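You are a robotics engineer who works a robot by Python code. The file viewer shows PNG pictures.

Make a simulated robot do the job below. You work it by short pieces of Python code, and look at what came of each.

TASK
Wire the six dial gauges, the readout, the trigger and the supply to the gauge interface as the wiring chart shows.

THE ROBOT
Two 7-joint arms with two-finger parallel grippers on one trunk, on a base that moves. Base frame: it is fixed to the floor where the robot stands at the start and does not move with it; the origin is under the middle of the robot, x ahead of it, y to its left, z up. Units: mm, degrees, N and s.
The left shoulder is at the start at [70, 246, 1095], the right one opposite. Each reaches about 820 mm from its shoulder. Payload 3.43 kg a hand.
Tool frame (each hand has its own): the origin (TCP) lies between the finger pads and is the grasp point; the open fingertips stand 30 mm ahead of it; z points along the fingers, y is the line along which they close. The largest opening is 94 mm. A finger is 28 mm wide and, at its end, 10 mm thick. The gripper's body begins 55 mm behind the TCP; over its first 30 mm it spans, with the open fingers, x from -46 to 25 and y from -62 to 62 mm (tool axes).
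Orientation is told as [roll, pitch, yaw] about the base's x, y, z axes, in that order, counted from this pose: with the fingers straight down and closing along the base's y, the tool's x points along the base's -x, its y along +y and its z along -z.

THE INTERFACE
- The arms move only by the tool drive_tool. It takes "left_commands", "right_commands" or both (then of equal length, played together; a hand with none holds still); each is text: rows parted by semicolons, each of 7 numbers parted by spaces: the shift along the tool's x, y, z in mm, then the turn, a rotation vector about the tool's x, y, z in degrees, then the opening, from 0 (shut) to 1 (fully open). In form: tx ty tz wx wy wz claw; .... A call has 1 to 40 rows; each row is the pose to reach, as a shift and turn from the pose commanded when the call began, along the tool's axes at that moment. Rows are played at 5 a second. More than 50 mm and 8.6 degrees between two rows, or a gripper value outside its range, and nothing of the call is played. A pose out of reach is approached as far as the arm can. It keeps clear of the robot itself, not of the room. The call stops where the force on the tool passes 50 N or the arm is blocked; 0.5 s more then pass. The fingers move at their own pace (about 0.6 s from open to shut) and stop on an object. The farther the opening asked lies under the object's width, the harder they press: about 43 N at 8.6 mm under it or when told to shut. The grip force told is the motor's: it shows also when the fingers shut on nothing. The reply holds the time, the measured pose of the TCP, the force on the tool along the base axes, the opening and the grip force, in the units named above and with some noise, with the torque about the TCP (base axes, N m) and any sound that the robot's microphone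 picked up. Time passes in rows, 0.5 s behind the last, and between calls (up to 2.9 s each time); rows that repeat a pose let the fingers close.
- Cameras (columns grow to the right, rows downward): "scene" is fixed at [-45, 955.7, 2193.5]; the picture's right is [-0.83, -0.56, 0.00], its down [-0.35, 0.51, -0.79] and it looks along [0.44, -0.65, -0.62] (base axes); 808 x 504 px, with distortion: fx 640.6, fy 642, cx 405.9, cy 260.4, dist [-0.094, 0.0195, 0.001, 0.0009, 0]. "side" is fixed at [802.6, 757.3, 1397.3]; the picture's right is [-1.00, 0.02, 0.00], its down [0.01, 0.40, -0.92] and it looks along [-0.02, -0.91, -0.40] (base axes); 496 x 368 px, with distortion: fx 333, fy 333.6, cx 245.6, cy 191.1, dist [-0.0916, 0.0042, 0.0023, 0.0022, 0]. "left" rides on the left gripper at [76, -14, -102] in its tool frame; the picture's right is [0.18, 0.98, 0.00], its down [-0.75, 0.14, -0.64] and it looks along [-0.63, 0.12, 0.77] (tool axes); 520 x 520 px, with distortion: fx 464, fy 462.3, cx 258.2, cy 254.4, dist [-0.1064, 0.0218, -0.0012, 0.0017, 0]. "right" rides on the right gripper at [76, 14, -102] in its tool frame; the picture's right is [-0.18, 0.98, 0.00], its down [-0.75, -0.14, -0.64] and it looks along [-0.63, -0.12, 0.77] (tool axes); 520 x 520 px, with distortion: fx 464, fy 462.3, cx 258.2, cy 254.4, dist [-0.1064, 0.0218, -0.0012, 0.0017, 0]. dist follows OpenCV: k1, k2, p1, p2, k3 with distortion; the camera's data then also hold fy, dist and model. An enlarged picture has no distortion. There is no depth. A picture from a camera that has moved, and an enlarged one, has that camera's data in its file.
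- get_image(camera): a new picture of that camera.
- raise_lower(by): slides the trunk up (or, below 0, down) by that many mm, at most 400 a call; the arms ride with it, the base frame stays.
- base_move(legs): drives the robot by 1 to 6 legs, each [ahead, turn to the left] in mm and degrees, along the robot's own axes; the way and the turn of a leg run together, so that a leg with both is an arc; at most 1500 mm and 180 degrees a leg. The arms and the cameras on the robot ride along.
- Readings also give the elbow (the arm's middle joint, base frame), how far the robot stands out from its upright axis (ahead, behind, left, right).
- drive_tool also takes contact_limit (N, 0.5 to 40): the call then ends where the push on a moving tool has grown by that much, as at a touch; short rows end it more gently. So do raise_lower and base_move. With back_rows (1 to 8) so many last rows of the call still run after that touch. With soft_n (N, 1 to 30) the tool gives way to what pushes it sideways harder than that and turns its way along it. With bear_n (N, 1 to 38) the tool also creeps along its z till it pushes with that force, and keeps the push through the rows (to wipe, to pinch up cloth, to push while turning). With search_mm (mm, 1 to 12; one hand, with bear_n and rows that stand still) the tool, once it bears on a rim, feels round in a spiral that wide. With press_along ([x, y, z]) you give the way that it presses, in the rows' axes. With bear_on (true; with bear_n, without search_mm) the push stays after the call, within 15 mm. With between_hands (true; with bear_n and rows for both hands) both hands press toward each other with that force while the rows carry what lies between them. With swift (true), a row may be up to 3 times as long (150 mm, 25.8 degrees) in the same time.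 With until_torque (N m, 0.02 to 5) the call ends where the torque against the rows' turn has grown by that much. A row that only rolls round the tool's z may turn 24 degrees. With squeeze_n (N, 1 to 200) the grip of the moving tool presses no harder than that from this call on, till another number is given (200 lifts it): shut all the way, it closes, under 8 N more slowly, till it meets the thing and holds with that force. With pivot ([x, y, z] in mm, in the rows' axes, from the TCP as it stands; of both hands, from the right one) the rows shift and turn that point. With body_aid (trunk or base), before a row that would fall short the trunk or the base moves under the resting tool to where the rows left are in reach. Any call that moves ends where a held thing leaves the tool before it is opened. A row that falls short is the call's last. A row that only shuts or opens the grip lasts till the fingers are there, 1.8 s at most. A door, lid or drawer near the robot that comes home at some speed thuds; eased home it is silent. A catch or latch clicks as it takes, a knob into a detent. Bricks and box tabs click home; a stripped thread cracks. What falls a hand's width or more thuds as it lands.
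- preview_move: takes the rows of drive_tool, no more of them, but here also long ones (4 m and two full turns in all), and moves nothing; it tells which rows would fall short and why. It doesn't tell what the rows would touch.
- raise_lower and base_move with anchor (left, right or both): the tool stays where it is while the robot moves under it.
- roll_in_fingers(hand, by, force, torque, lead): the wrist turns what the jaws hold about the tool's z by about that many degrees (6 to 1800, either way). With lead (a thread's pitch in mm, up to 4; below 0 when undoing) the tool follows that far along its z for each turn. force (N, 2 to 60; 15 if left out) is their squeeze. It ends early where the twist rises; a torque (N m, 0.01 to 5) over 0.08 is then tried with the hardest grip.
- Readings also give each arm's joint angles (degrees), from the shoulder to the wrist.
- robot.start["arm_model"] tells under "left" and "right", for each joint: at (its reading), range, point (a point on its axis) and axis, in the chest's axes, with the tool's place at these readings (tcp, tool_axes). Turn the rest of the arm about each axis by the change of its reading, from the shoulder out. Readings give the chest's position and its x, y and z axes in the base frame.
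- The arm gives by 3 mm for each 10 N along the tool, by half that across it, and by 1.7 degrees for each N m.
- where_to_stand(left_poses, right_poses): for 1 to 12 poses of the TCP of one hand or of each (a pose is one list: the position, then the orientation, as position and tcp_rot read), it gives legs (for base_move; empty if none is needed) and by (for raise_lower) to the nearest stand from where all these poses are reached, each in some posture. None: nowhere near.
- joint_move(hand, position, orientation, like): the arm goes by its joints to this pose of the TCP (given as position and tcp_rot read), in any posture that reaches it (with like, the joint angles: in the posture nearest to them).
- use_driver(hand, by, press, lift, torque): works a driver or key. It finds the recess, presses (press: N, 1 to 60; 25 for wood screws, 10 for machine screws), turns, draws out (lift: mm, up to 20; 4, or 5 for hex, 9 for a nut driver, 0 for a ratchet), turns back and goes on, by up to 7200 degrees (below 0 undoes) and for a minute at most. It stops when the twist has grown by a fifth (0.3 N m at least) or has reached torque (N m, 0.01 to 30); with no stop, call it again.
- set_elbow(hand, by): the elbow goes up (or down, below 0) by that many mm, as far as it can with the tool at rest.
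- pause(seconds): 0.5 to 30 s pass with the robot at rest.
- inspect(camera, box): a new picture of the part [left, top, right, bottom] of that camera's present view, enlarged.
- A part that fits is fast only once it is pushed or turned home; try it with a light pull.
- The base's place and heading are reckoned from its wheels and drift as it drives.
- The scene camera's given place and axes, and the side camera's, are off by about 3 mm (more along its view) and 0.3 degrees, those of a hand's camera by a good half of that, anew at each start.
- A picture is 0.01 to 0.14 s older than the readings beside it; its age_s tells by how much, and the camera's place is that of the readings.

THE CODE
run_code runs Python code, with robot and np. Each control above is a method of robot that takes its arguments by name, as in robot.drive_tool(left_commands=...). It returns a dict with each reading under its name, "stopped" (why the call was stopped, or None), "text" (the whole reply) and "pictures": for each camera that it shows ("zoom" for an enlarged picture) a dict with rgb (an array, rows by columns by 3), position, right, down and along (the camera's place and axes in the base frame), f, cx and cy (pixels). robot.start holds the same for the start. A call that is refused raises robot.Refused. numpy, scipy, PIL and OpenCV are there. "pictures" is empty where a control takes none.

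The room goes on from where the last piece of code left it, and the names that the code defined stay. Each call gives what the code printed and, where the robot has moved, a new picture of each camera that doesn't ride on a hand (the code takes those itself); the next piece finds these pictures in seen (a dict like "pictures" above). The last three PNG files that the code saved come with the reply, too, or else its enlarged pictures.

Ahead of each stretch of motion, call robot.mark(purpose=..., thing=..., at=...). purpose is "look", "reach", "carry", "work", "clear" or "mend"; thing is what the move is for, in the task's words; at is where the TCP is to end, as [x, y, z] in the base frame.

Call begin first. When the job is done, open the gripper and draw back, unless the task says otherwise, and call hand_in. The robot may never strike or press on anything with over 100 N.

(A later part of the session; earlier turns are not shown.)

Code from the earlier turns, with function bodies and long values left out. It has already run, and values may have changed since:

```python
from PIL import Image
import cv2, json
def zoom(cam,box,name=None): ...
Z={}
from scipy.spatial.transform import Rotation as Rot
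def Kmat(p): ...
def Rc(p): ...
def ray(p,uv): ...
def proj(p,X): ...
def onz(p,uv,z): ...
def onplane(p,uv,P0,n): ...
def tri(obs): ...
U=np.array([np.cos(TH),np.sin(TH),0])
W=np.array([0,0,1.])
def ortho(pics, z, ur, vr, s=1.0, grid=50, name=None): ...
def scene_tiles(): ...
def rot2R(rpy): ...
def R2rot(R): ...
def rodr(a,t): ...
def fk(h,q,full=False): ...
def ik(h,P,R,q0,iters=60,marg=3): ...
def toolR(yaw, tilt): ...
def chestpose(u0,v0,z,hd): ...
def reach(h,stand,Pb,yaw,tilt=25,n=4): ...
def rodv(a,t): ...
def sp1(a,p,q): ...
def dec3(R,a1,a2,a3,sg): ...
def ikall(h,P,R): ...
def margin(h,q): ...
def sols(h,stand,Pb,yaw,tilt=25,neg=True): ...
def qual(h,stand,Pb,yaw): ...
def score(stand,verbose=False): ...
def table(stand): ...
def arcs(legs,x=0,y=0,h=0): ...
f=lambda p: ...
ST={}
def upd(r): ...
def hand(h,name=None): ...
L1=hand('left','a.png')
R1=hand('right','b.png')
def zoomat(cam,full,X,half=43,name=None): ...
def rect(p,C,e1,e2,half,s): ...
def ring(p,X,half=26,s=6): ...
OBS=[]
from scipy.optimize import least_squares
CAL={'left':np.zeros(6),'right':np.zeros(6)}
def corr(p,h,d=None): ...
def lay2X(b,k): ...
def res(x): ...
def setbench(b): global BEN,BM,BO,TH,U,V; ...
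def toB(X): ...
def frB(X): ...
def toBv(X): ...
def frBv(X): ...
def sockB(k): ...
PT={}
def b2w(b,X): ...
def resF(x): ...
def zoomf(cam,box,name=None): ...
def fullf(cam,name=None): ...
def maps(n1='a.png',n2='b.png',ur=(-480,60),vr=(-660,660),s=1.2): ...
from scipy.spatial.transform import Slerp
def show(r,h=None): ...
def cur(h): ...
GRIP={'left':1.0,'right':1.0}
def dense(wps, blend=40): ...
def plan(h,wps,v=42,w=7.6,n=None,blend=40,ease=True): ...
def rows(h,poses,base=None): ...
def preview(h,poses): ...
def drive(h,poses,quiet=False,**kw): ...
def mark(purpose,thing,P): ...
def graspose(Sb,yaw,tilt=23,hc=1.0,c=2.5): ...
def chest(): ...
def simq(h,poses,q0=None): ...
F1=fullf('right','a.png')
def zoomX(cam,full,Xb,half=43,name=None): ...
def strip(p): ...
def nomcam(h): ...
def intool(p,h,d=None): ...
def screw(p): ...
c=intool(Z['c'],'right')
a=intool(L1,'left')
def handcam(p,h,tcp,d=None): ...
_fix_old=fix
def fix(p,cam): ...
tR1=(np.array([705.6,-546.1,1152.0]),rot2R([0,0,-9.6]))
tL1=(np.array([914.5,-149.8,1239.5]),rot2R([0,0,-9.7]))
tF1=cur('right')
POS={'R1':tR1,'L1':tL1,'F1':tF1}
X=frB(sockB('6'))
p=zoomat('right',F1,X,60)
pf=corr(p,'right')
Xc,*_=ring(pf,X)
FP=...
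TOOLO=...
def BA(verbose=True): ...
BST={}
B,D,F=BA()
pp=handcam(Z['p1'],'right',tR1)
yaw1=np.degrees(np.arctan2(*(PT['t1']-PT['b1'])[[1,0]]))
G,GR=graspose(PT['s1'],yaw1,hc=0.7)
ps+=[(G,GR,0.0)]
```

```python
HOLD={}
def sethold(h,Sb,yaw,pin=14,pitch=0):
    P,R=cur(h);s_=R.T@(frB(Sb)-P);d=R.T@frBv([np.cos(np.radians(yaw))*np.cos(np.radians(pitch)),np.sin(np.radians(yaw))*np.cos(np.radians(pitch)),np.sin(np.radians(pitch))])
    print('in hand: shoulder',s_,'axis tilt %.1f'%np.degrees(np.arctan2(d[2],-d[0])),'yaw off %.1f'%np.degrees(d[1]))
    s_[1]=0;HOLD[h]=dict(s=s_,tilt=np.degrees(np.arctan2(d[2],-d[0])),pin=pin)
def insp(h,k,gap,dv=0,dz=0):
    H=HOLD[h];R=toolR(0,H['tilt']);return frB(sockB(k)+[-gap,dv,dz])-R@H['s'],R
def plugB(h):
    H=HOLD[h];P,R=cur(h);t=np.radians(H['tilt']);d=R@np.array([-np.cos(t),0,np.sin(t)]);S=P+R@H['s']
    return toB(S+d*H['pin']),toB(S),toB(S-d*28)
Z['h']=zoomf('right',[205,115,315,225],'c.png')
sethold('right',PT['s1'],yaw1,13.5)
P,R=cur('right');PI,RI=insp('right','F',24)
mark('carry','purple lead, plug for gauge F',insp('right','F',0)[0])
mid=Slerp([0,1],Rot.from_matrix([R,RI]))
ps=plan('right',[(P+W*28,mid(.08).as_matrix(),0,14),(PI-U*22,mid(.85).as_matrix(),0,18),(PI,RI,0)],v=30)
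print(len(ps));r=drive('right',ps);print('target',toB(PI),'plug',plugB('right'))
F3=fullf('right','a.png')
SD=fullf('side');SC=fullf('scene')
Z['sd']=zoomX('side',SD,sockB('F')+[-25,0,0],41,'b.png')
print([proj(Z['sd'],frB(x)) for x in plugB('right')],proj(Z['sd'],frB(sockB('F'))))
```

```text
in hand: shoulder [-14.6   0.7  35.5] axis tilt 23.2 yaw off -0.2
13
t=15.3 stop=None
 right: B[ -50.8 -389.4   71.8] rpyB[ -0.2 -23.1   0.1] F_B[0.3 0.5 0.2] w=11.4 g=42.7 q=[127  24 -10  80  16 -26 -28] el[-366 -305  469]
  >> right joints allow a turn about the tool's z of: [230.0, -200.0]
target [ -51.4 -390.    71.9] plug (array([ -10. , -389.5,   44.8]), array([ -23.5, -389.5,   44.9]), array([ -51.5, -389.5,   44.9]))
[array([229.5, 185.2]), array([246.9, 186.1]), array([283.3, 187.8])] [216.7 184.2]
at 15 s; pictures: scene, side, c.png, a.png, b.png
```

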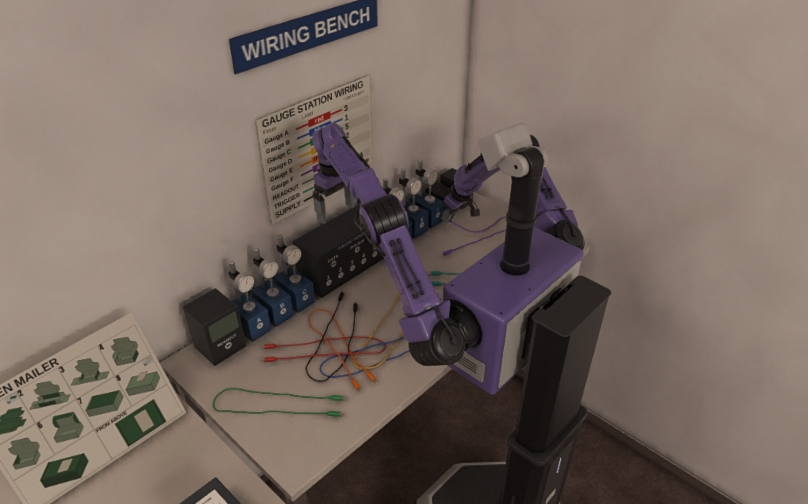

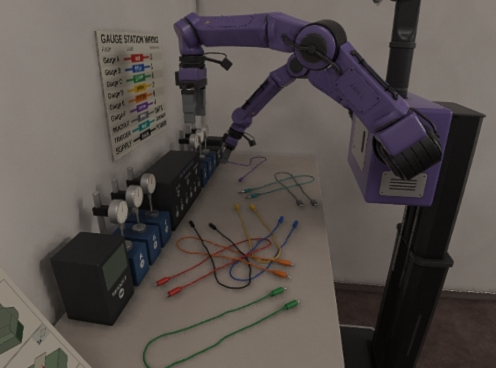

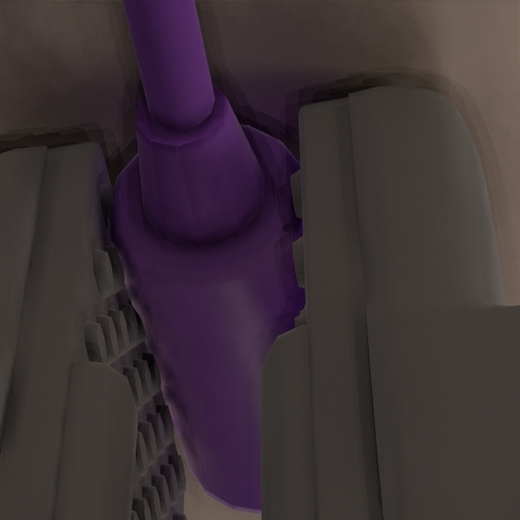

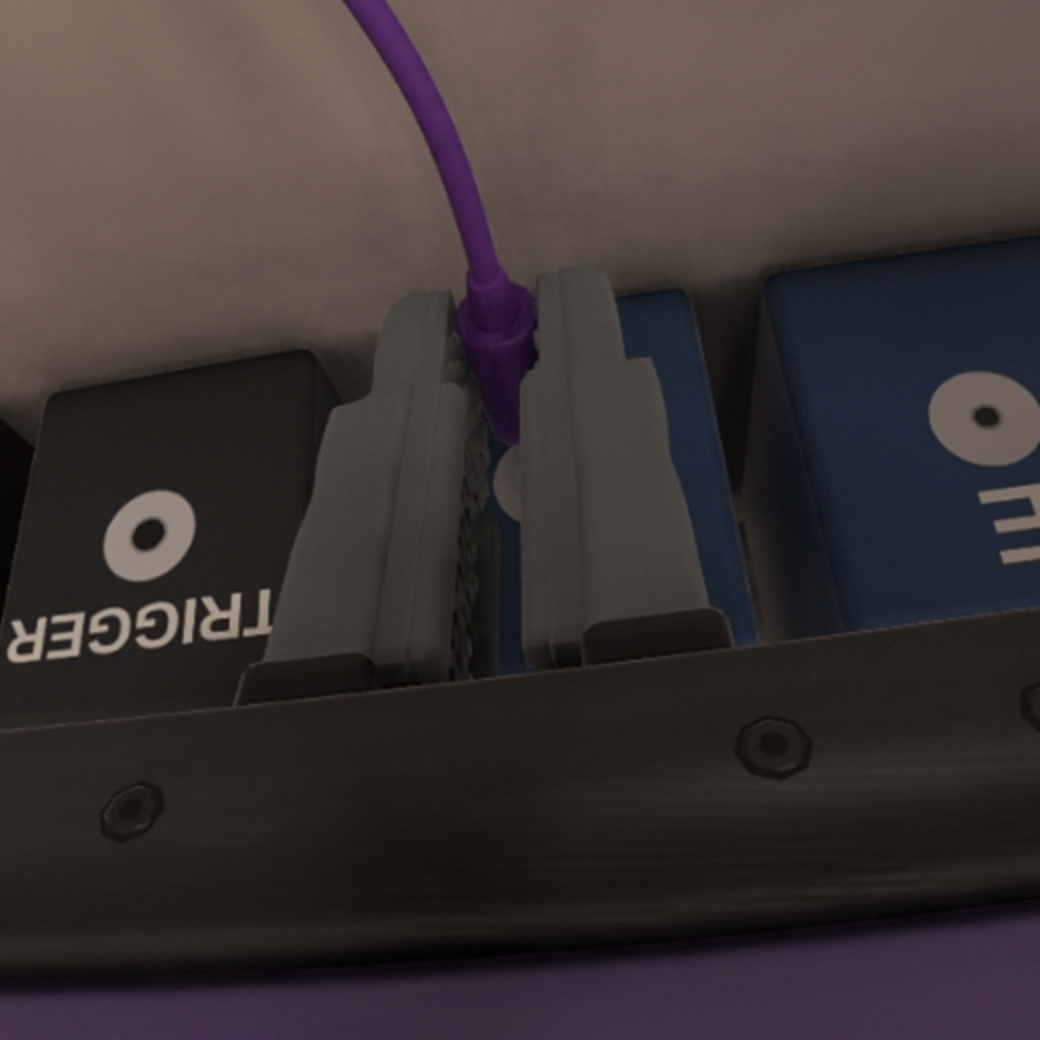

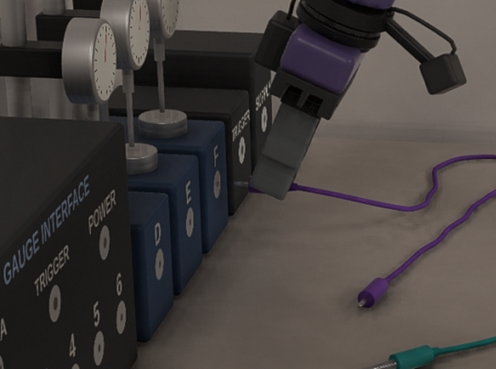

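```python
def overlay(p,tipB,shB,backB,rad=7,pinr=1.75,scale=1):
    im=np.clip(p['rgb'].astype(float)*1.7,0,255).astype(np.uint8)
    if scale!=1: im=cv2.resize(im,None,fx=scale,fy=scale,interpolation=cv2.INTER_CUBIC)
    d=np.array(tipB)-shB;d/=np.linalg.norm(d);e1=np.cross(d,[0,0,1]);e1/=np.linalg.norm(e1);e2=np.cross(d,e1);t=np.linspace(0,2*np.pi,40)[:,None]
    for C,r_,col in ((tipB,pinr,(255,255,0)),(shB,rad,(0,255,0)),(backB,rad,(0,255,255)),(backB-d*7,3,(0,255,255))):
        uv=(proj(p,frB(C+r_*(np.cos(t)*e1+np.sin(t)*e2)))+.5)*scale-.5
        for x in uv: cv2.circle(im,(int(round(x[0])),int(round(x[1]))),1,col,-1)
    return im
NPOSE=[0];STAND=[1]
def rings(h,ks,add=True,full=None,half=55,minn=50):
    full=full or fullf(h);name='p%d'%NPOSE[0];NPOSE[0]+=1;out={};ims=[]
    for k in ks:
        X=frB(sockB(k));uv=proj(full,X)
        if not(5<uv[0]<515 and 5<uv[1]<400): continue
        raw=zoomat(h,full,X,half);p=fix(raw,h)
        try: Xc,R_,n,sd,im=ring(p,X)
        except Exception as e: print(k,'fail');continue
        good=n>=minn and abs(R_-10.5)<.25 and sd<.12
        print(' ring',k,np.round(toB(Xc)-sockB(k),2).tolist(),'R %.2f n %d sd %.2f'%(R_,n,sd),'ok' if good else 'BAD');ims.append(im)
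        if good:
            out[k]=toB(Xc)-sockB(k)
            if add: POS[name]=cur(h);OBS.append(dict(h=h,k=k,p=strip(raw),uv=proj(p,Xc),st=STAND[0],pose=name))
    return out,ims
o_,ims=rings('right',['E','TRIGBOX','SUPPLY'])
B,D,F=BA();CAL.update(D);BST.update(B);setbench(B[1])
print(plugB('right'))
Z['h2']=zoomf('right',[190,115,330,255])
Image.fromarray(overlay(Z['h2'],*plugB('right'),scale=1.5)).save('a.png')
def crop(p,Xb,half,scale,name,pts=()):
    uv=proj(p,frB(Xb));x0=int(uv[0]-half);y0=int(uv[1]-half*.6);im=p['rgb'][max(y0,0):y0+int(half*1.2),max(x0,0):x0+2*half];x0=max(x0,0);y0=max(y0,0)
    im=cv2.resize(np.clip(im.astype(float)*1.9,0,255).astype(np.uint8),None,fx=scale,fy=scale,interpolation=cv2.INTER_CUBIC)
    for X in pts:
        q=(proj(p,frB(X))-[x0,y0]+.5)*scale-.5;cv2.drawMarker(im,(int(round(q[0])),int(round(q[1]))),(255,255,0),cv2.MARKER_CROSS,7,1)
    if name: Image.fromarray(im).save(name)
    return im
Z['sd']=zoomX('side',fullf('side'),sockB('F')+[-25,0,0],41)
crop(Z['sd'],sockB('F')+[-25,0,0],60,7,'b.png',list(plugB('right'))+[sockB('F')])
```

```text
ring E [-0.0, 0.73, 0.5] R 10.56 n 84 sd 0.05 ok
 ring TRIGBOX [0.0, 0.92, -0.03] R 10.58 n 90 sd 0.04 ok
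bench {1: array([ 970.54, -303.66,  905.42,  -10.07])} sd [0.44 0.31 0.59 0.07]
cal {'left': array([ 0.48,  0.49,  0.86, -0.06,  0.16, -0.15]), 'right': array([ 0.88, -0.69,  2.67,  0.19,  0.04, -0.09])} 
 geom [ 24.6   21.81 -64.96  13.84   1.28  29.58] cost 31.3 n 80
{'R1': array([ 0.41, -0.14,  0.33, -0.  , -0.09, -0.05]), 'L1': array([0.01, 0.31, 0.31, 0.03, 0.  , 0.01]), 'F1': array([-0.31,  0.17, -0.55, -0.09,  0.04,  0.03]), 'p0': array([-0.11, -0.34, -0.09, -0.05,  0.01,  0.01])}
(array([ -10.3, -389.9,   45. ]), array([ -23.8, -389.9,   45. ]), array([ -51.8, -389.9,   45.1]))
at 15 s; pictures: a.png, b.png
```

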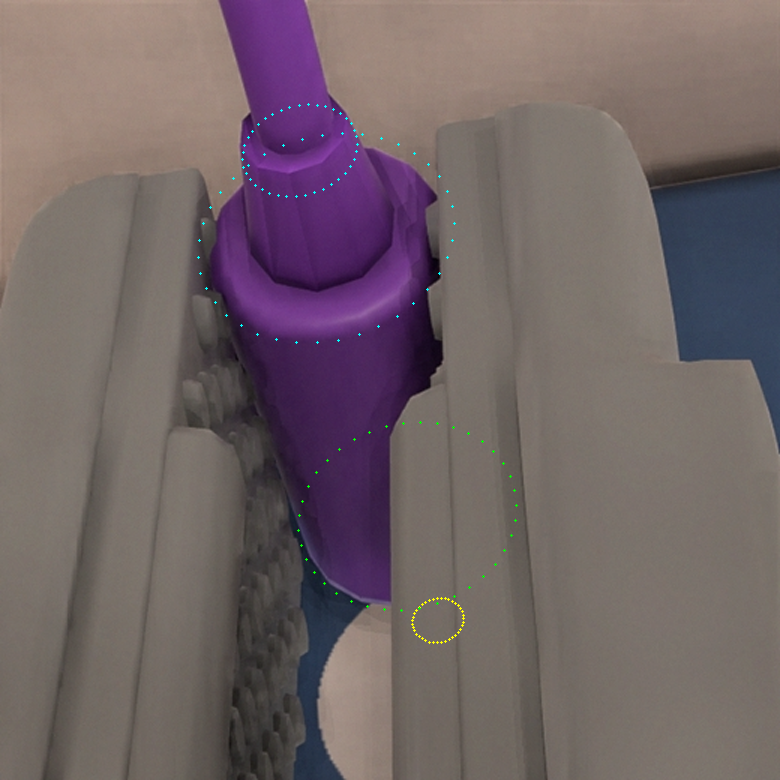

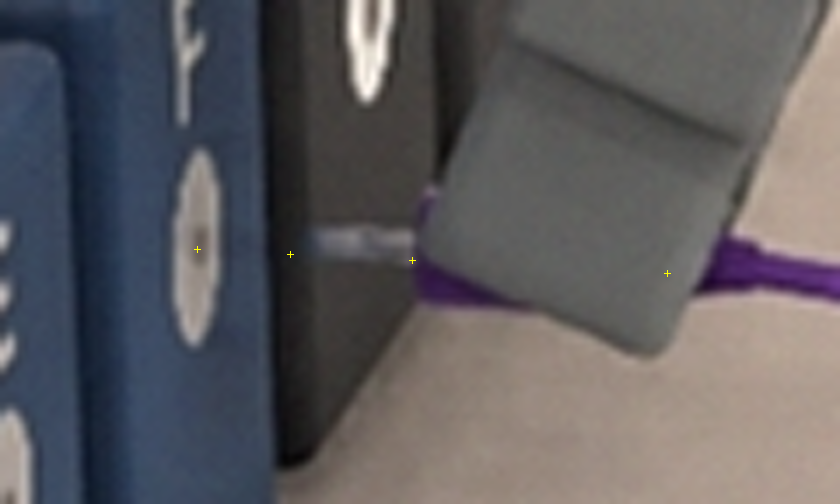

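```python
P,R=cur('right');w_=ST['right_gripper_width']/2
pts=[toB(P+R@np.array(x)) for x in ([14,w_+1.3,30],[-14,w_+1.3,30],[14,w_+10,30],[-14,w_+10,30],[14,w_+1.3,0],[-14,w_+10,0],[-14,w_+10,15],[14,w_+1.3,15])]
crop(Z['sd'],sockB('F')+[-25,0,0],60,7,'a.png',list(plugB('right'))+[sockB('F')]+pts)
Z['sc']=zoomX('scene',fullf('scene'),sockB('F')+[-25,0,0],67)
crop(Z['sc'],sockB('F')+[-25,0,0],70,6,'b.png',list(plugB('right'))+[sockB('F')]+pts)
```

```text
at 15 s; pictures: a.png, b.png
```

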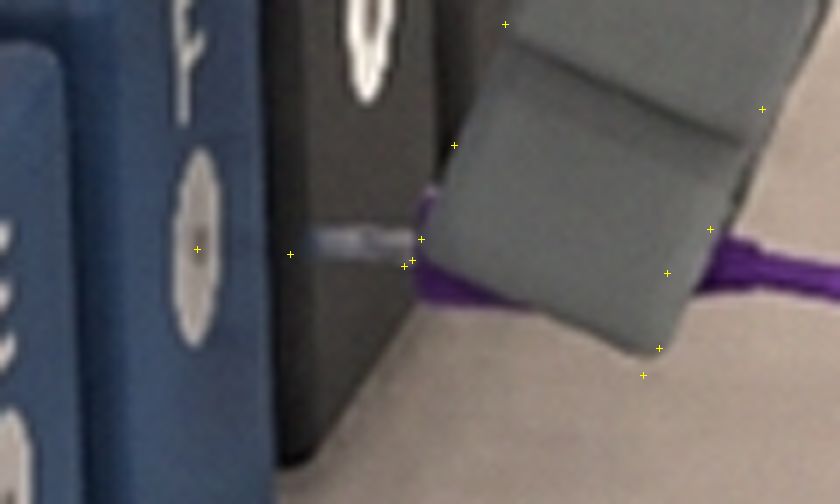

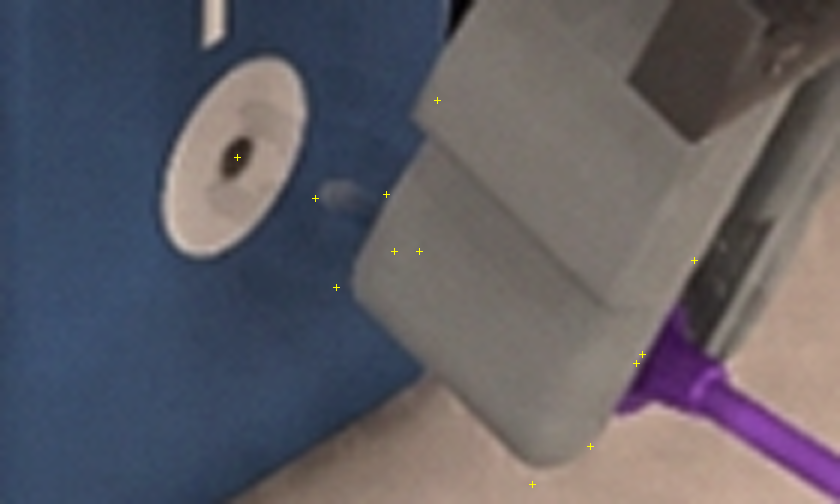

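```python
def uncrop(p,Xb,half,scale,q):
    uv=proj(p,frB(Xb));x0=max(int(uv[0]-half),0);y0=max(int(uv[1]-half*.6),0);return (np.array(q)+.5)/scale-.5+[x0,y0]
C=sockB('F')+[-25,0,0]
tip,e=tri([(Z['sd'],uncrop(Z['sd'],C,60,7,(308,240))),(Z['sc'],uncrop(Z['sc'],C,70,6,(325,185)))])
so_,e2=tri([(Z['sd'],uncrop(Z['sd'],C,60,7,(196,247))),(Z['sc'],uncrop(Z['sc'],C,70,6,(235,156)))])
print(toB(tip),e,toB(so_),e2,toB(tip)-toB(so_))
```

```text
[ -12.2 -389.4   47.2] [0.4, 0.4] [   0.  -389.7   45.3] [0.0, 0.0] [-12.2   0.3   1.9]
at 15 s; pictures: none, as the robot has not moved
```

```python
h='right';P,R=cur(h)
HOLD[h]['s']=HOLD[h]['s']+R.T@frBv([-1.2,0,1.4]);HOLD[h]['s'][1]=0
mark('work','purple lead into gauge F',insp(h,'F',0)[0])
def feed(h,k,g0,g1,step=3):
    n=int(np.ceil(abs(g0-g1)/step));return [insp(h,k,g)+(0,) for g in np.linspace(g0,g1,n+1)[1:]]
print(plugB(h))
r=drive(h,feed(h,'F',25,-1.5),contact_limit=5);print(plugB(h),toBv(r['right_wrist_torque']))
Z['sd']=zoomX('side',fullf('side'),sockB('F')+[-25,0,0],41)
crop(Z['sd'],sockB('F')+[-25,0,0],60,7,'a.png',list(plugB('right'))+[sockB('F')]);
```

```text
(array([ -11.5, -389.9,   46.4]), array([ -25. , -389.9,   46.4]), array([ -53. , -389.9,   46.5]))
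t=17.6 stop=stopped in row 9 (right hand): the force on the tool changed by as much as was asked; the commanded pose now lies on the row's line, as far along as the tool got
 right: B[ -31.9 -390.3   70.9] rpyB[ -0.3 -22.9  -0. ] F_B[-0.4 -1.7  0.1] w=11.4 g=43.8 q=[123  23  -9  74  18 -30 -25] el[-352 -300  452]
  >> right joints allow a turn about the tool's z of: [220.0, -190.0]
  >> stopped in row 9 (right hand): the force on the tool changed by as much as was asked; the commanded pose now lies on the row's line, as far along as the tool got
(array([   7.7, -390.5,   45.1]), array([  -5.8, -390.5,   45.2]), array([ -33.8, -390.4,   45.4])) [-0.  0. -0.]
at 18 s; pictures: scene, side, a.png
```

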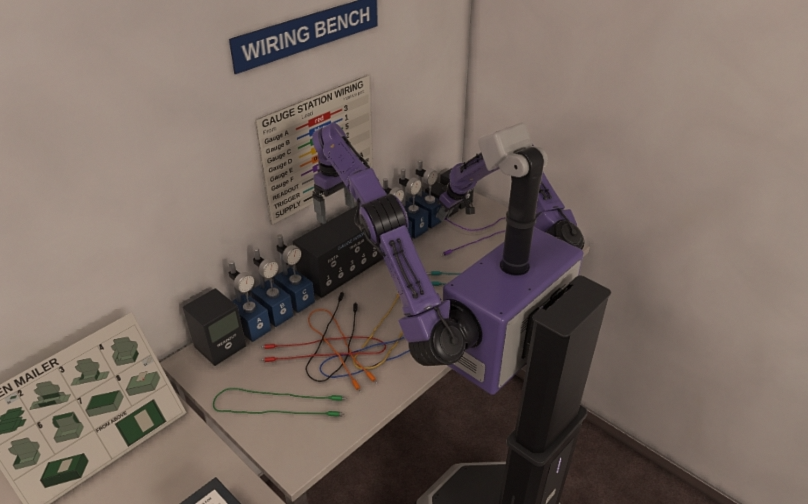

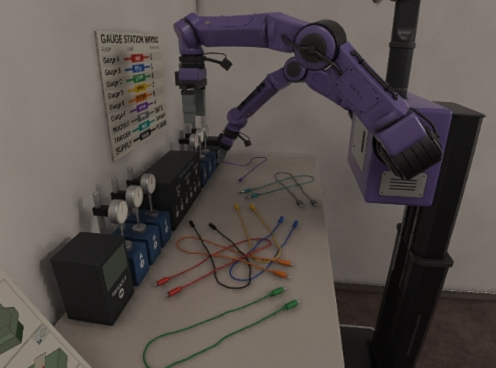

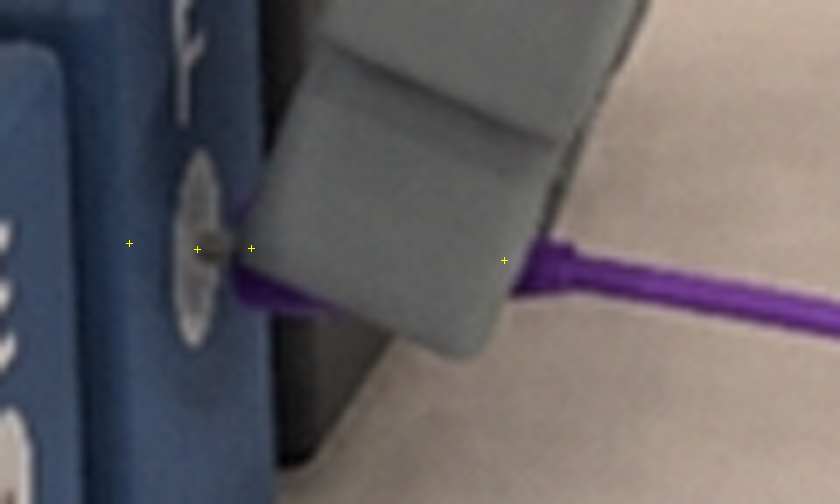

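```python
P,R=cur(h)
r=drive(h,[(P+U*x,R,0) for x in (2,4,6,8,10,12)],contact_limit=20);print(plugB(h),toBv(r['right_wrist_torque']))
Z['sd']=zoomX('side',fullf('side'),sockB('F')+[-25,0,0],41)
crop(Z['sd'],sockB('F')+[-25,0,0],60,7,'a.png',list(plugB('right'))+[sockB('F')]);
Z['h2']=zoomf('right',[190,115,330,255])
Image.fromarray(overlay(Z['h2'],*plugB('right'),scale=1.5)).save('b.png')
```

```text
t=19.3 stop=None
 right: B[ -25.  -391.1   70.4] rpyB[ -0.  -22.6  -0. ] F_B[-12.   -1.3   2.5] w=11.4 g=43.2 q=[121  23  -8  70  18 -32 -24] el[-347 -297  445]
  >> right joints allow a turn about the tool's z of: [220.0, -190.0]
  >> heard: snap
(array([  14.4, -391.2,   44.4]), array([   0.9, -391.2,   44.6]), array([ -27.1, -391.1,   44.9])) [-0.1  0.2 -0.1]
at 19 s; pictures: scene, side, a.png, b.png
```

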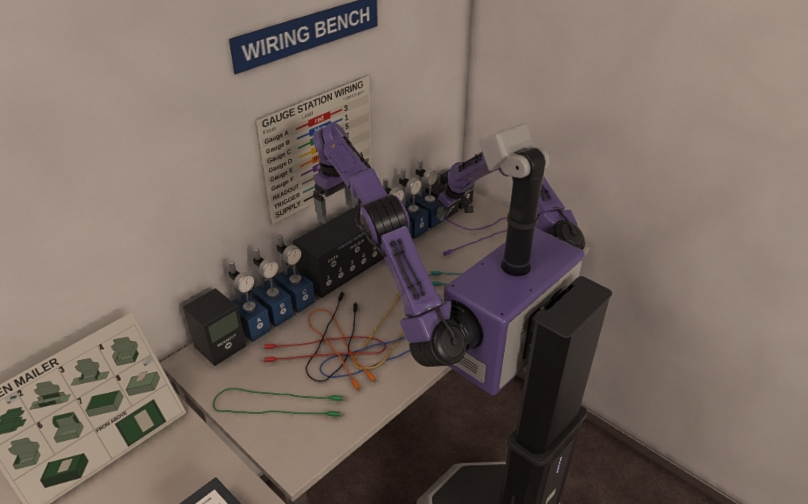

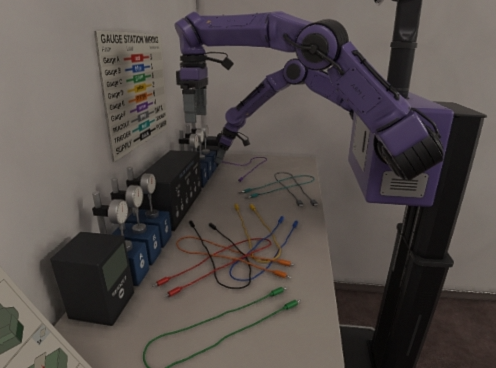

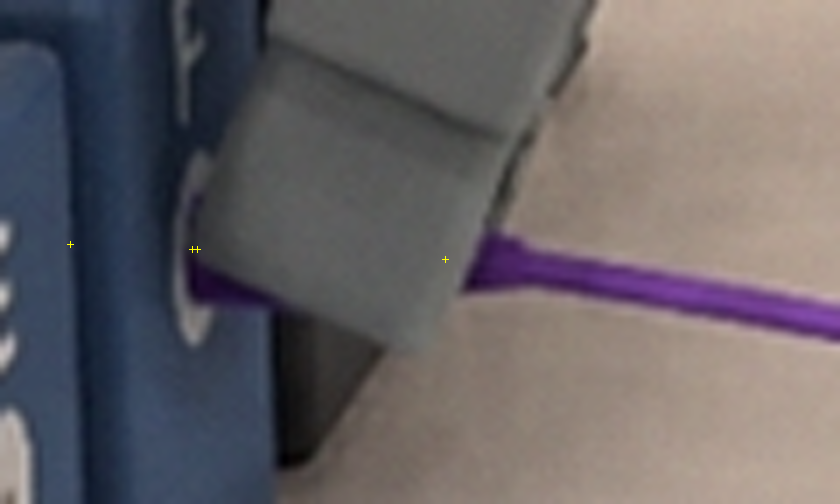

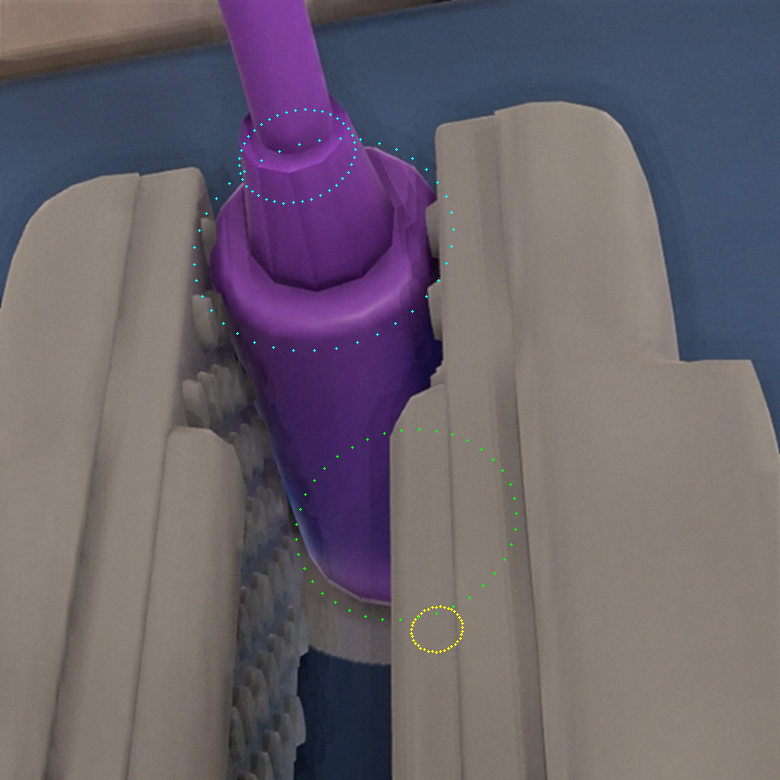

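```python
P,R=cur(h)
r=drive(h,[(P-U*x,R,0) for x in (4,6.6,6.6)]);print(plugB(h),toBv(r['right_wrist_torque']))
```

```text
t=20.1 stop=None
 right: B[ -25.3 -391.1   70.1] rpyB[  0.  -23.2  -0.1] F_B[-0.4 -1.4  3. ] w=11.4 g=42.5 q=[122  23  -8  72  18 -31 -25] el[-353 -301  450]
  >> right joints allow a turn about the tool's z of: [220.0, -190.0]
(array([  14.4, -391.2,   44.6]), array([   0.9, -391.2,   44.6]), array([ -27.1, -391.1,   44.6])) [-0.1 -0.  -0.1]
at 20 s; pictures: scene, side
```

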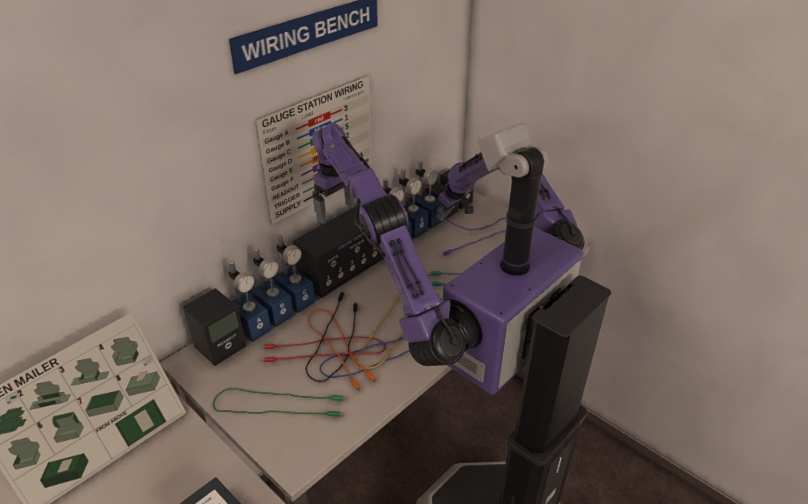

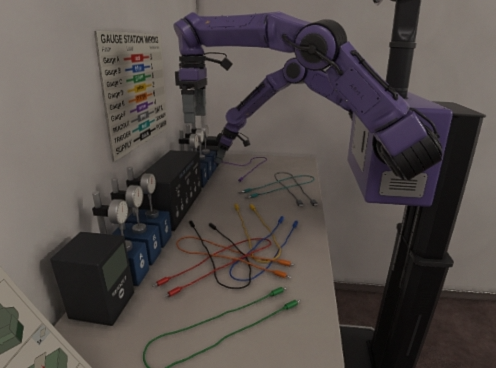

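```python
P,R=cur(h)
r=drive(h,[(P-U*x,R,0) for x in (2,2)]);print(plugB(h),toBv(r['right_wrist_torque']))
SD=fullf('side')
Z['a']=zoomX('side',SD,[-135,-285,7],41,'a.png')
for k in('t2','s2','b2'): print(k,proj(Z['a'],frB(PT[k])))
```

```text
t=20.7 stop=None
 right: B[ -25.5 -391.    69.9] rpyB[ -0.  -23.4  -0.4] F_B[ 5.3 -2.7  1.8] w=11.4 g=43.0 q=[122  23  -8  73  18 -30 -25] el[-355 -301  453]
  >> right joints allow a turn about the tool's z of: [220.0, -190.0]
(array([  14.2, -391.3,   44.5]), array([   0.7, -391.2,   44.4]), array([ -27.3, -391. ,   44.4])) [-0.  -0.1 -0.1]
t2 [237.7 199. ]
s2 [244.6 192.3]
b2 [258.6 178.3]
at 21 s; pictures: scene, side, a.png
```

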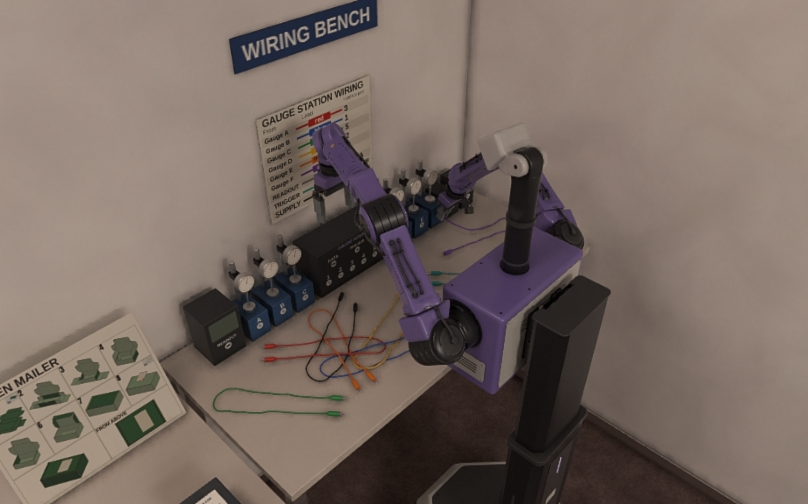

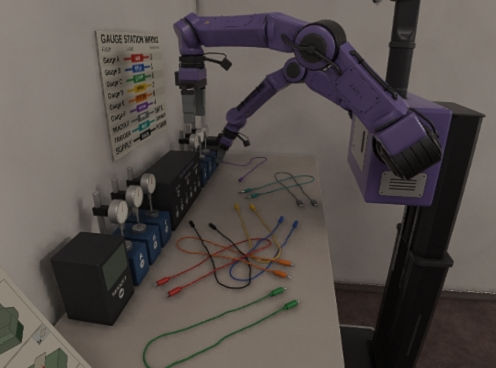

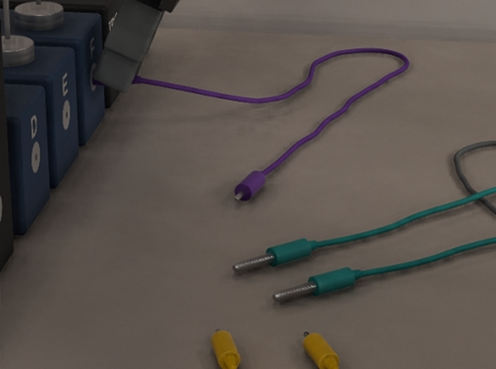

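```python
OPEN=0.34
def release(h):
    P,R=cur(h)
    return [(P+U*1.2,R,OPEN*.8),(P+U*1.2,R,OPEN)]
def leave(h,wps,purpose_thing,v=42,up=38,**kw):
    # open, slide off the plug along the fingers, and flow on through wps
    P,R=cur(h);GRIP[h]=OPEN
    first=(P-R[:,2]*up-U*4,R,OPEN,16)
    return [(P+U*1.0,R,OPEN)]*2+plan(h,[first]+wps,v=v,**kw)
yaw2=np.degrees(np.arctan2(*(PT['t2']-PT['b2'])[[1,0]]))
G,GR=graspose(PT['s2'],yaw2,hc=0.5)
P,R=cur(h)
mark('reach','purple lead, plug for port 4',G)
ps=leave(h,[(G+W*35,GR,OPEN)],None)
print(len(ps));r=drive(h,ps);print('target',toB(G+W*35))
F4=fullf(h,'a.png')
Z['a']=zoomX(h,F4,(PT['t2']+PT['b2'])/2-[1,3,0],80)
Image.fromarray(overlay(Z['a'],PT['t2'],PT['s2'],PT['b2'],scale=1.5)).save('b.png')
Z['sd']=zoomX('side',fullf('side'),sockB('F')+[-25,0,0],41)
crop(Z['sd'],sockB('F')+[-25,0,0],60,7,'c.png',[sockB('F'),sockB('F')-[28,0,0]]);
```

```text
15
t=25.1 stop=None
 right: B[-144.2 -296.8   69.6] rpyB[  0.3 -22.8  78.5] F_B[ 0.  -0.7  0.2] w=31.4 g=0.1 q=[133  45   7  91  -5 -52 -79] el[-421 -382  456]
  >> right joints allow a turn about the tool's z of: [290.0, -120.0]
target [-140.3 -297.3   68.6]
at 25 s; pictures: scene, side, a.png, b.png, c.png
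```

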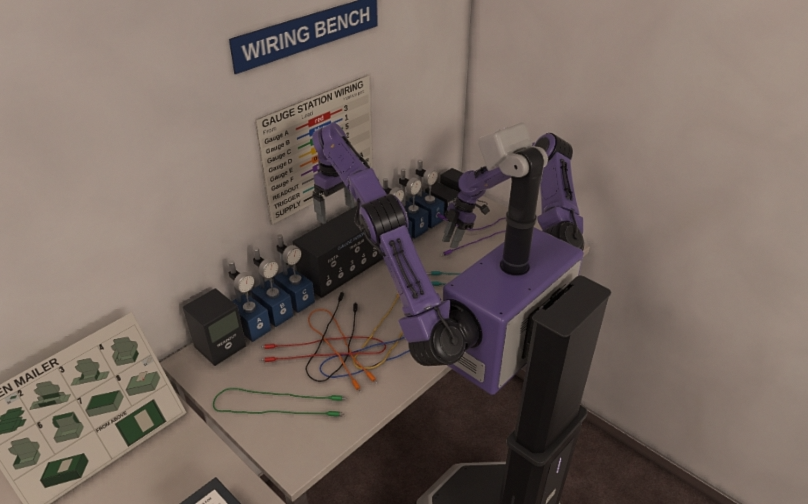

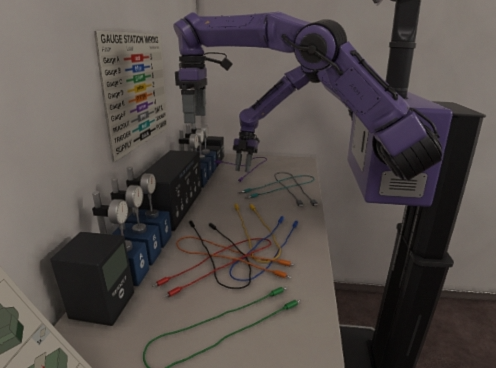

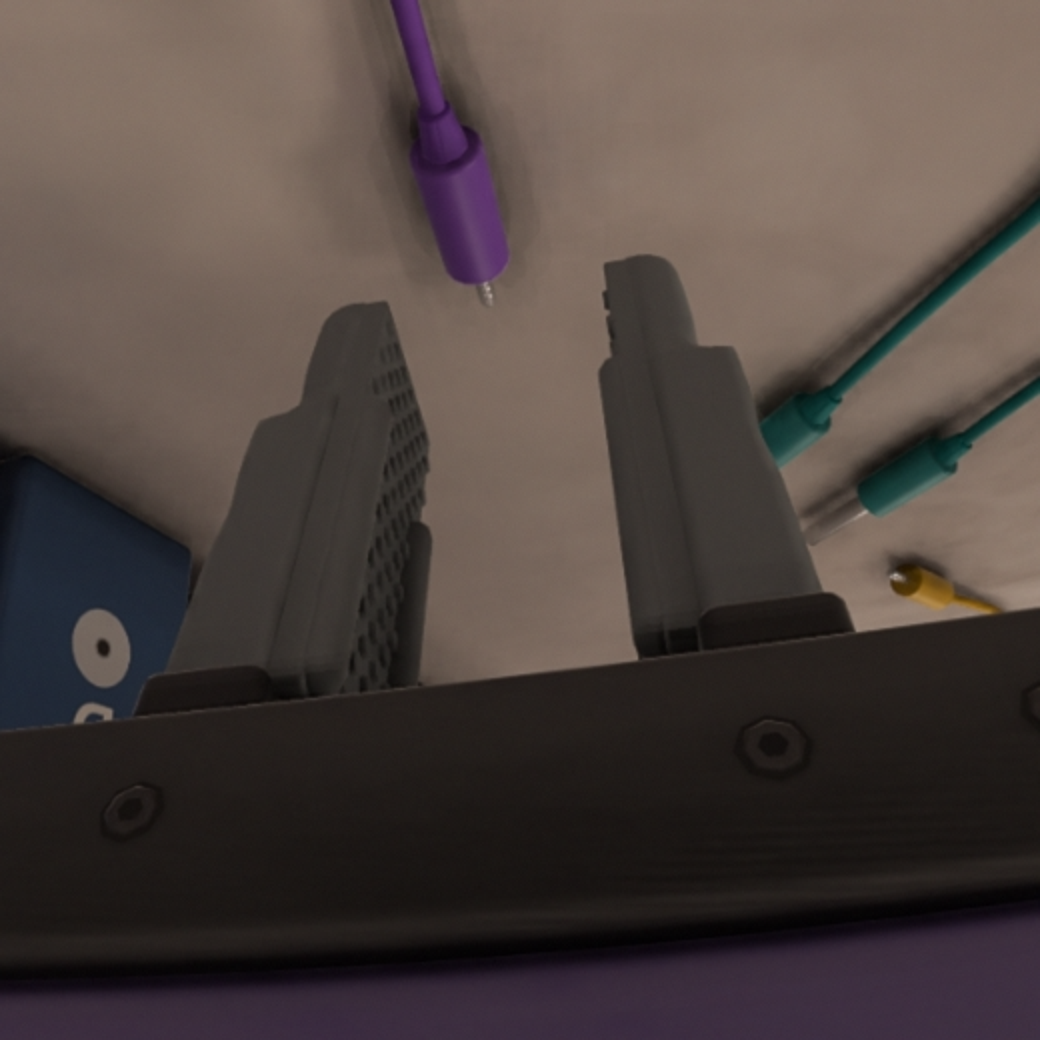

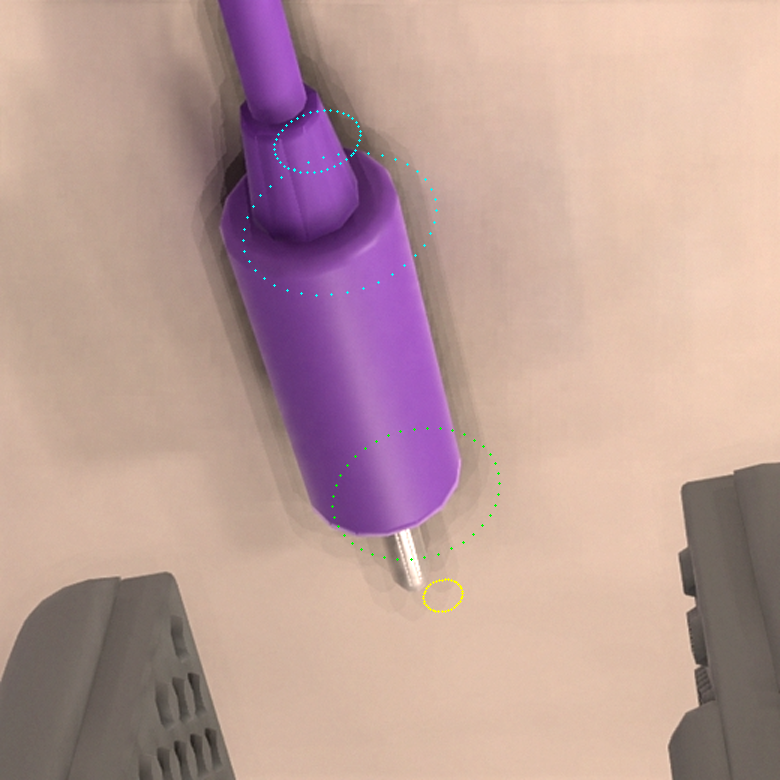

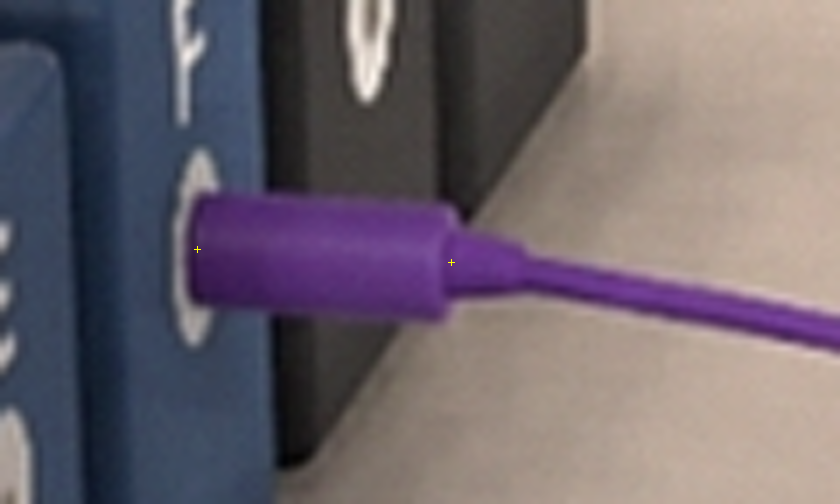

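```python
from scipy.optimize import minimize
COL={'purple':(85,35,100),'red':(150,35,30),'blue':(30,55,130),'green':(35,100,40),'yellow':(160,115,20),'orange':(170,75,20),'teal':(20,100,90),'black':(25,22,20),'grey':(70,68,65)}
def cmask(rgb,c):
    x=cv2.GaussianBlur(rgb.astype(np.float32),(0,0),.7)
    if c in('black','grey'):
        if c=='black': return np.clip((48-x.mean(-1))/10+.5,0,1)
        return np.clip((0.075-(x[...,0]-x[...,2])/(x.sum(-1)/2+1))/.03+.5,0,1)
    ch=x/(x.sum(-1,keepdims=True)+1);t=np.array([.385,.33,.285]);k=np.array(COL[c],float);k/=k.sum();d=k-t
    a=((ch-t)@d)/(d@d);perp=np.linalg.norm(ch-t-a[...,None]*d,axis=-1)/np.linalg.norm(d)
    return np.clip((a-.42)/.25+.5,0,1)*np.clip((.2+.22*np.maximum(a,0)-perp)/.08+.5,0,1)
_t=np.linspace(0,2*np.pi,24,endpoint=False)[:,None]
DIM={'rad':6.85,'len':28}
def axisB(yaw,pitch=0):
    y,p=np.radians([yaw,pitch]);return np.array([np.cos(y)*np.cos(p),np.sin(y)*np.cos(p),np.sin(p)])
def hulls(S,d,rad=6.85,L=28):
    e1=np.cross(d,[0,0,1]);e1/=np.linalg.norm(e1);e2=np.cross(d,e1);c=np.cos(_t)*e1+np.sin(_t)*e2
    body=np.vstack([S+(rad-.6)*c,S-d*.7+rad*c,S-d*(L-.7)+rad*c,S-d*L+(rad-.6)*c])
    rel=np.vstack([S-d*L+4.1*c,S-d*(L+7.5)+2.9*c]);cab=np.vstack([S-d*(L+7)+2*c,S-d*(L+14)+2*c])
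    return [body,rel,cab]
def render(p,Hs,ss=2):
    h,w=p['rgb'].shape[:2];m=np.zeros((h,w),np.uint8)
    for H in Hs:
        uv=proj(p,frB(H));hull=cv2.convexHull(uv.astype(np.float32))
        cv2.fillConvexPoly(m,np.round(hull*64).astype(np.int32),255,cv2.LINE_AA,6)
    return cv2.GaussianBlur(m.astype(np.float32)/255,(0,0),.8)
def fitplug(pics,c,S0,yaw0,pitch0=0,free=(0,1,3),rad=6.85,L=28,name=None,hf=None,roi=7):
    hf=hf or (lambda S,d:hulls(S,d,rad,L))
    Ms=[cmask(p['rgb'],c) for p in pics];x0=np.r_[S0,yaw0,pitch0].astype(float);free=list(free)
    for stage in range(2):
        d=axisB(x0[3],x0[4]);Ws=[]
        for p in pics:
            sc=p['f']/np.linalg.norm(frB(x0[:3])-p['position']);k=int(sc*(roi if stage==0 else 2.5))*2+1
            m=render(p,hf(x0[:3],d)[:2]);Ws.append((cv2.dilate((m>.5).astype(np.uint8),cv2.getStructuringElement(cv2.MORPH_ELLIPSE,(k,k)))>0,sc))
        def cost(y):
            x=x0.copy();x[free]=y;d=axisB(x[3],x[4])
            return sum((((render(p,hf(x[:3],d))-M)[w])**2).sum()/sc**2*min(1,sc/4) for p,M,(w,sc) in zip(pics,Ms,Ws))
        y0=x0[free];st=np.array([2,2,1.5,5,4])[free]*(1.5 if stage==0 else .3)
        s=minimize(cost,y0,method='Nelder-Mead',options=dict(initial_simplex=np.vstack([y0,y0+np.diag(st)]),xatol=.04,fatol=.02,maxfev=500));x0[free]=s.x
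    print('fit',c,'shoulder',np.round(x0[:3],2).tolist(),'yaw %.1f pitch %.1f cost %.1f'%(x0[3],x0[4],s.fun))
    if name:
        ims=[]
        for p in pics:
            im=np.clip(p['rgb'].astype(float)*1.6,0,255).astype(np.uint8).copy();m=(render(p,hf(x0[:3],axisB(x0[3],x0[4])))>.5).astype(np.uint8)
            cs,_=cv2.findContours(m,cv2.RETR_EXTERNAL,cv2.CHAIN_APPROX_NONE)
            for cc in cs:
                for q in cc[::3,0]: im[q[1],q[0]]=(255,255,255)
            if im.shape[1]>520:
                cx=int(np.clip(proj(p,frB(x0[:3]))[0]-260,0,im.shape[1]-520));im=im[:,cx:cx+520]
            ims.append(np.pad(im,((0,520-im.shape[0]),(0,0),(0,0))))
        Image.fromarray(np.hstack(ims)).save(name)
    return x0
o_,ims=rings(h,['D'],add=True,full=F4)
x=fitplug([Z['a']],'purple',PT['s2'],yaw2,name='a.png')
Zs=zoomX('side',fullf('side'),PT['s2'],41)
x2=fitplug([Z['a'],Zs],'purple',x[:3],x[3],free=(0,1,2,3),name='b.png')
fitplug([handcam(Z['b'],'right',tF1),handcam(Z['p1'],'right',tR1)],'purple',x[:3],x[3],free=(0,1,2,3,4),name='c.png')
```

```text
ring D [-0.0, -1.98, -0.39] R 10.52 n 90 sd 0.04 ok
fit purple shoulder [-132.86, -273.57, 7.0] yaw 77.5 pitch 0.0 cost 38.8
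fit purple shoulder [-132.91, -272.64, 5.9] yaw 78.2 pitch 0.0 cost 53.2
fit purple shoulder [-134.07, -271.22, 6.78] yaw 78.4 pitch 2.8 cost 76.3
at 25 s; pictures: a.png, b.png, c.png
```

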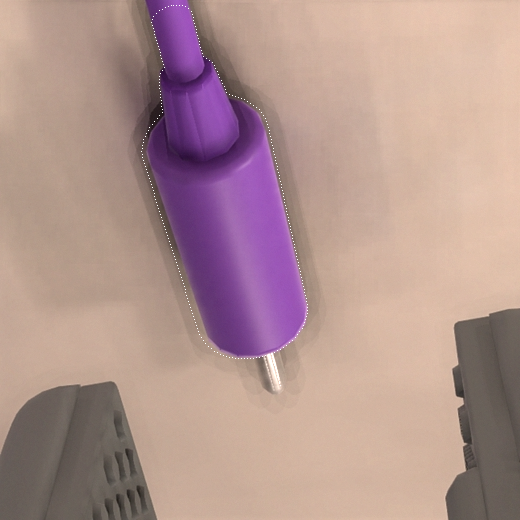

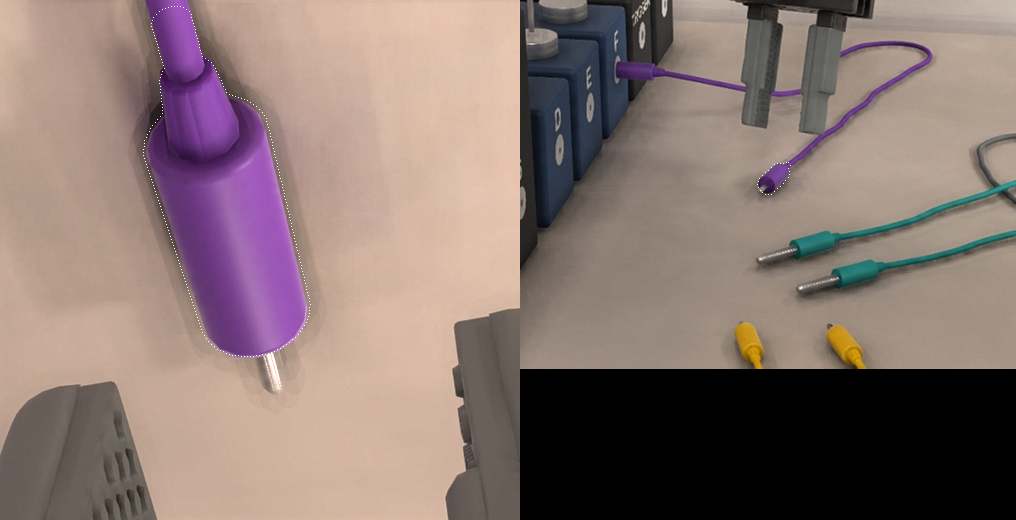

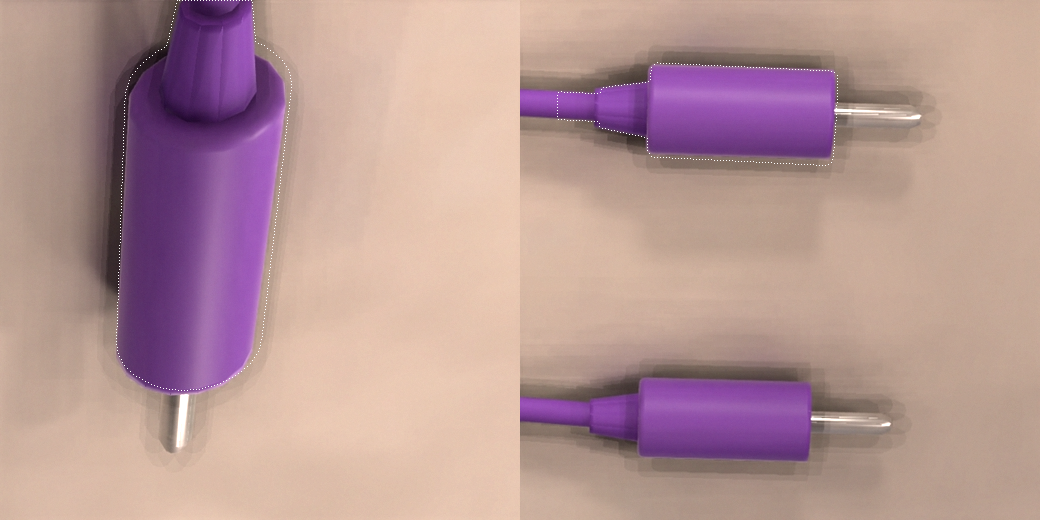

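```python
for rad in (6.3,6.45,6.6): x=fitplug([Z['a']],'purple',[-132.9,-273,6.6],78,rad=rad)
x=fitplug([Z['a']],'purple',[-132.9,-273,6.6],78,rad=6.45,name='a.png')
def grab(h,x,pin=13.5,tilt=23,hc=0.5,c=2.8):
    G,GR=graspose(x[:3],x[3],tilt,hc,c)
    ps=plan(h,[(G,GR,GRIP[h])],v=18)+[(G,GR,0.0)]
    r=drive(h,ps);print('target',toB(G));sethold(h,x[:3],x[3],pin,x[4]);return r
r=grab(h,x)
Z['h2']=zoomf('right',[190,115,330,255])
Image.fromarray(overlay(Z['h2'],*plugB('right'),rad=6.45,scale=1.5)).save('b.png')
```

```text
fit purple shoulder [-133.11, -272.98, 6.6] yaw 78.2 pitch 0.0 cost 3.6
fit purple shoulder [-133.08, -273.09, 6.6] yaw 78.1 pitch 0.0 cost 8.2
fit purple shoulder [-133.03, -273.09, 6.6] yaw 78.0 pitch 0.0 cost 17.5
fit purple shoulder [-133.08, -273.09, 6.6] yaw 78.1 pitch 0.0 cost 8.2
t=26.7 stop=None
 right: B[-138.  -299.6   32.8] rpyB[  0.1 -23.3  78.1] F_B[0.8 0.  0. ] w=11.3 g=42.4 q=[125  45  10  87  -4 -49 -82] el[-402 -383  432]
  >> right joints allow a turn about the tool's z of: [290.0, -110.0]
target [-138.7 -299.9   33.6]
in hand: shoulder [-14.4   0.6  34.7] axis tilt 23.3 yaw off 0.0
at 27 s; pictures: scene, side, a.png, b.png
```

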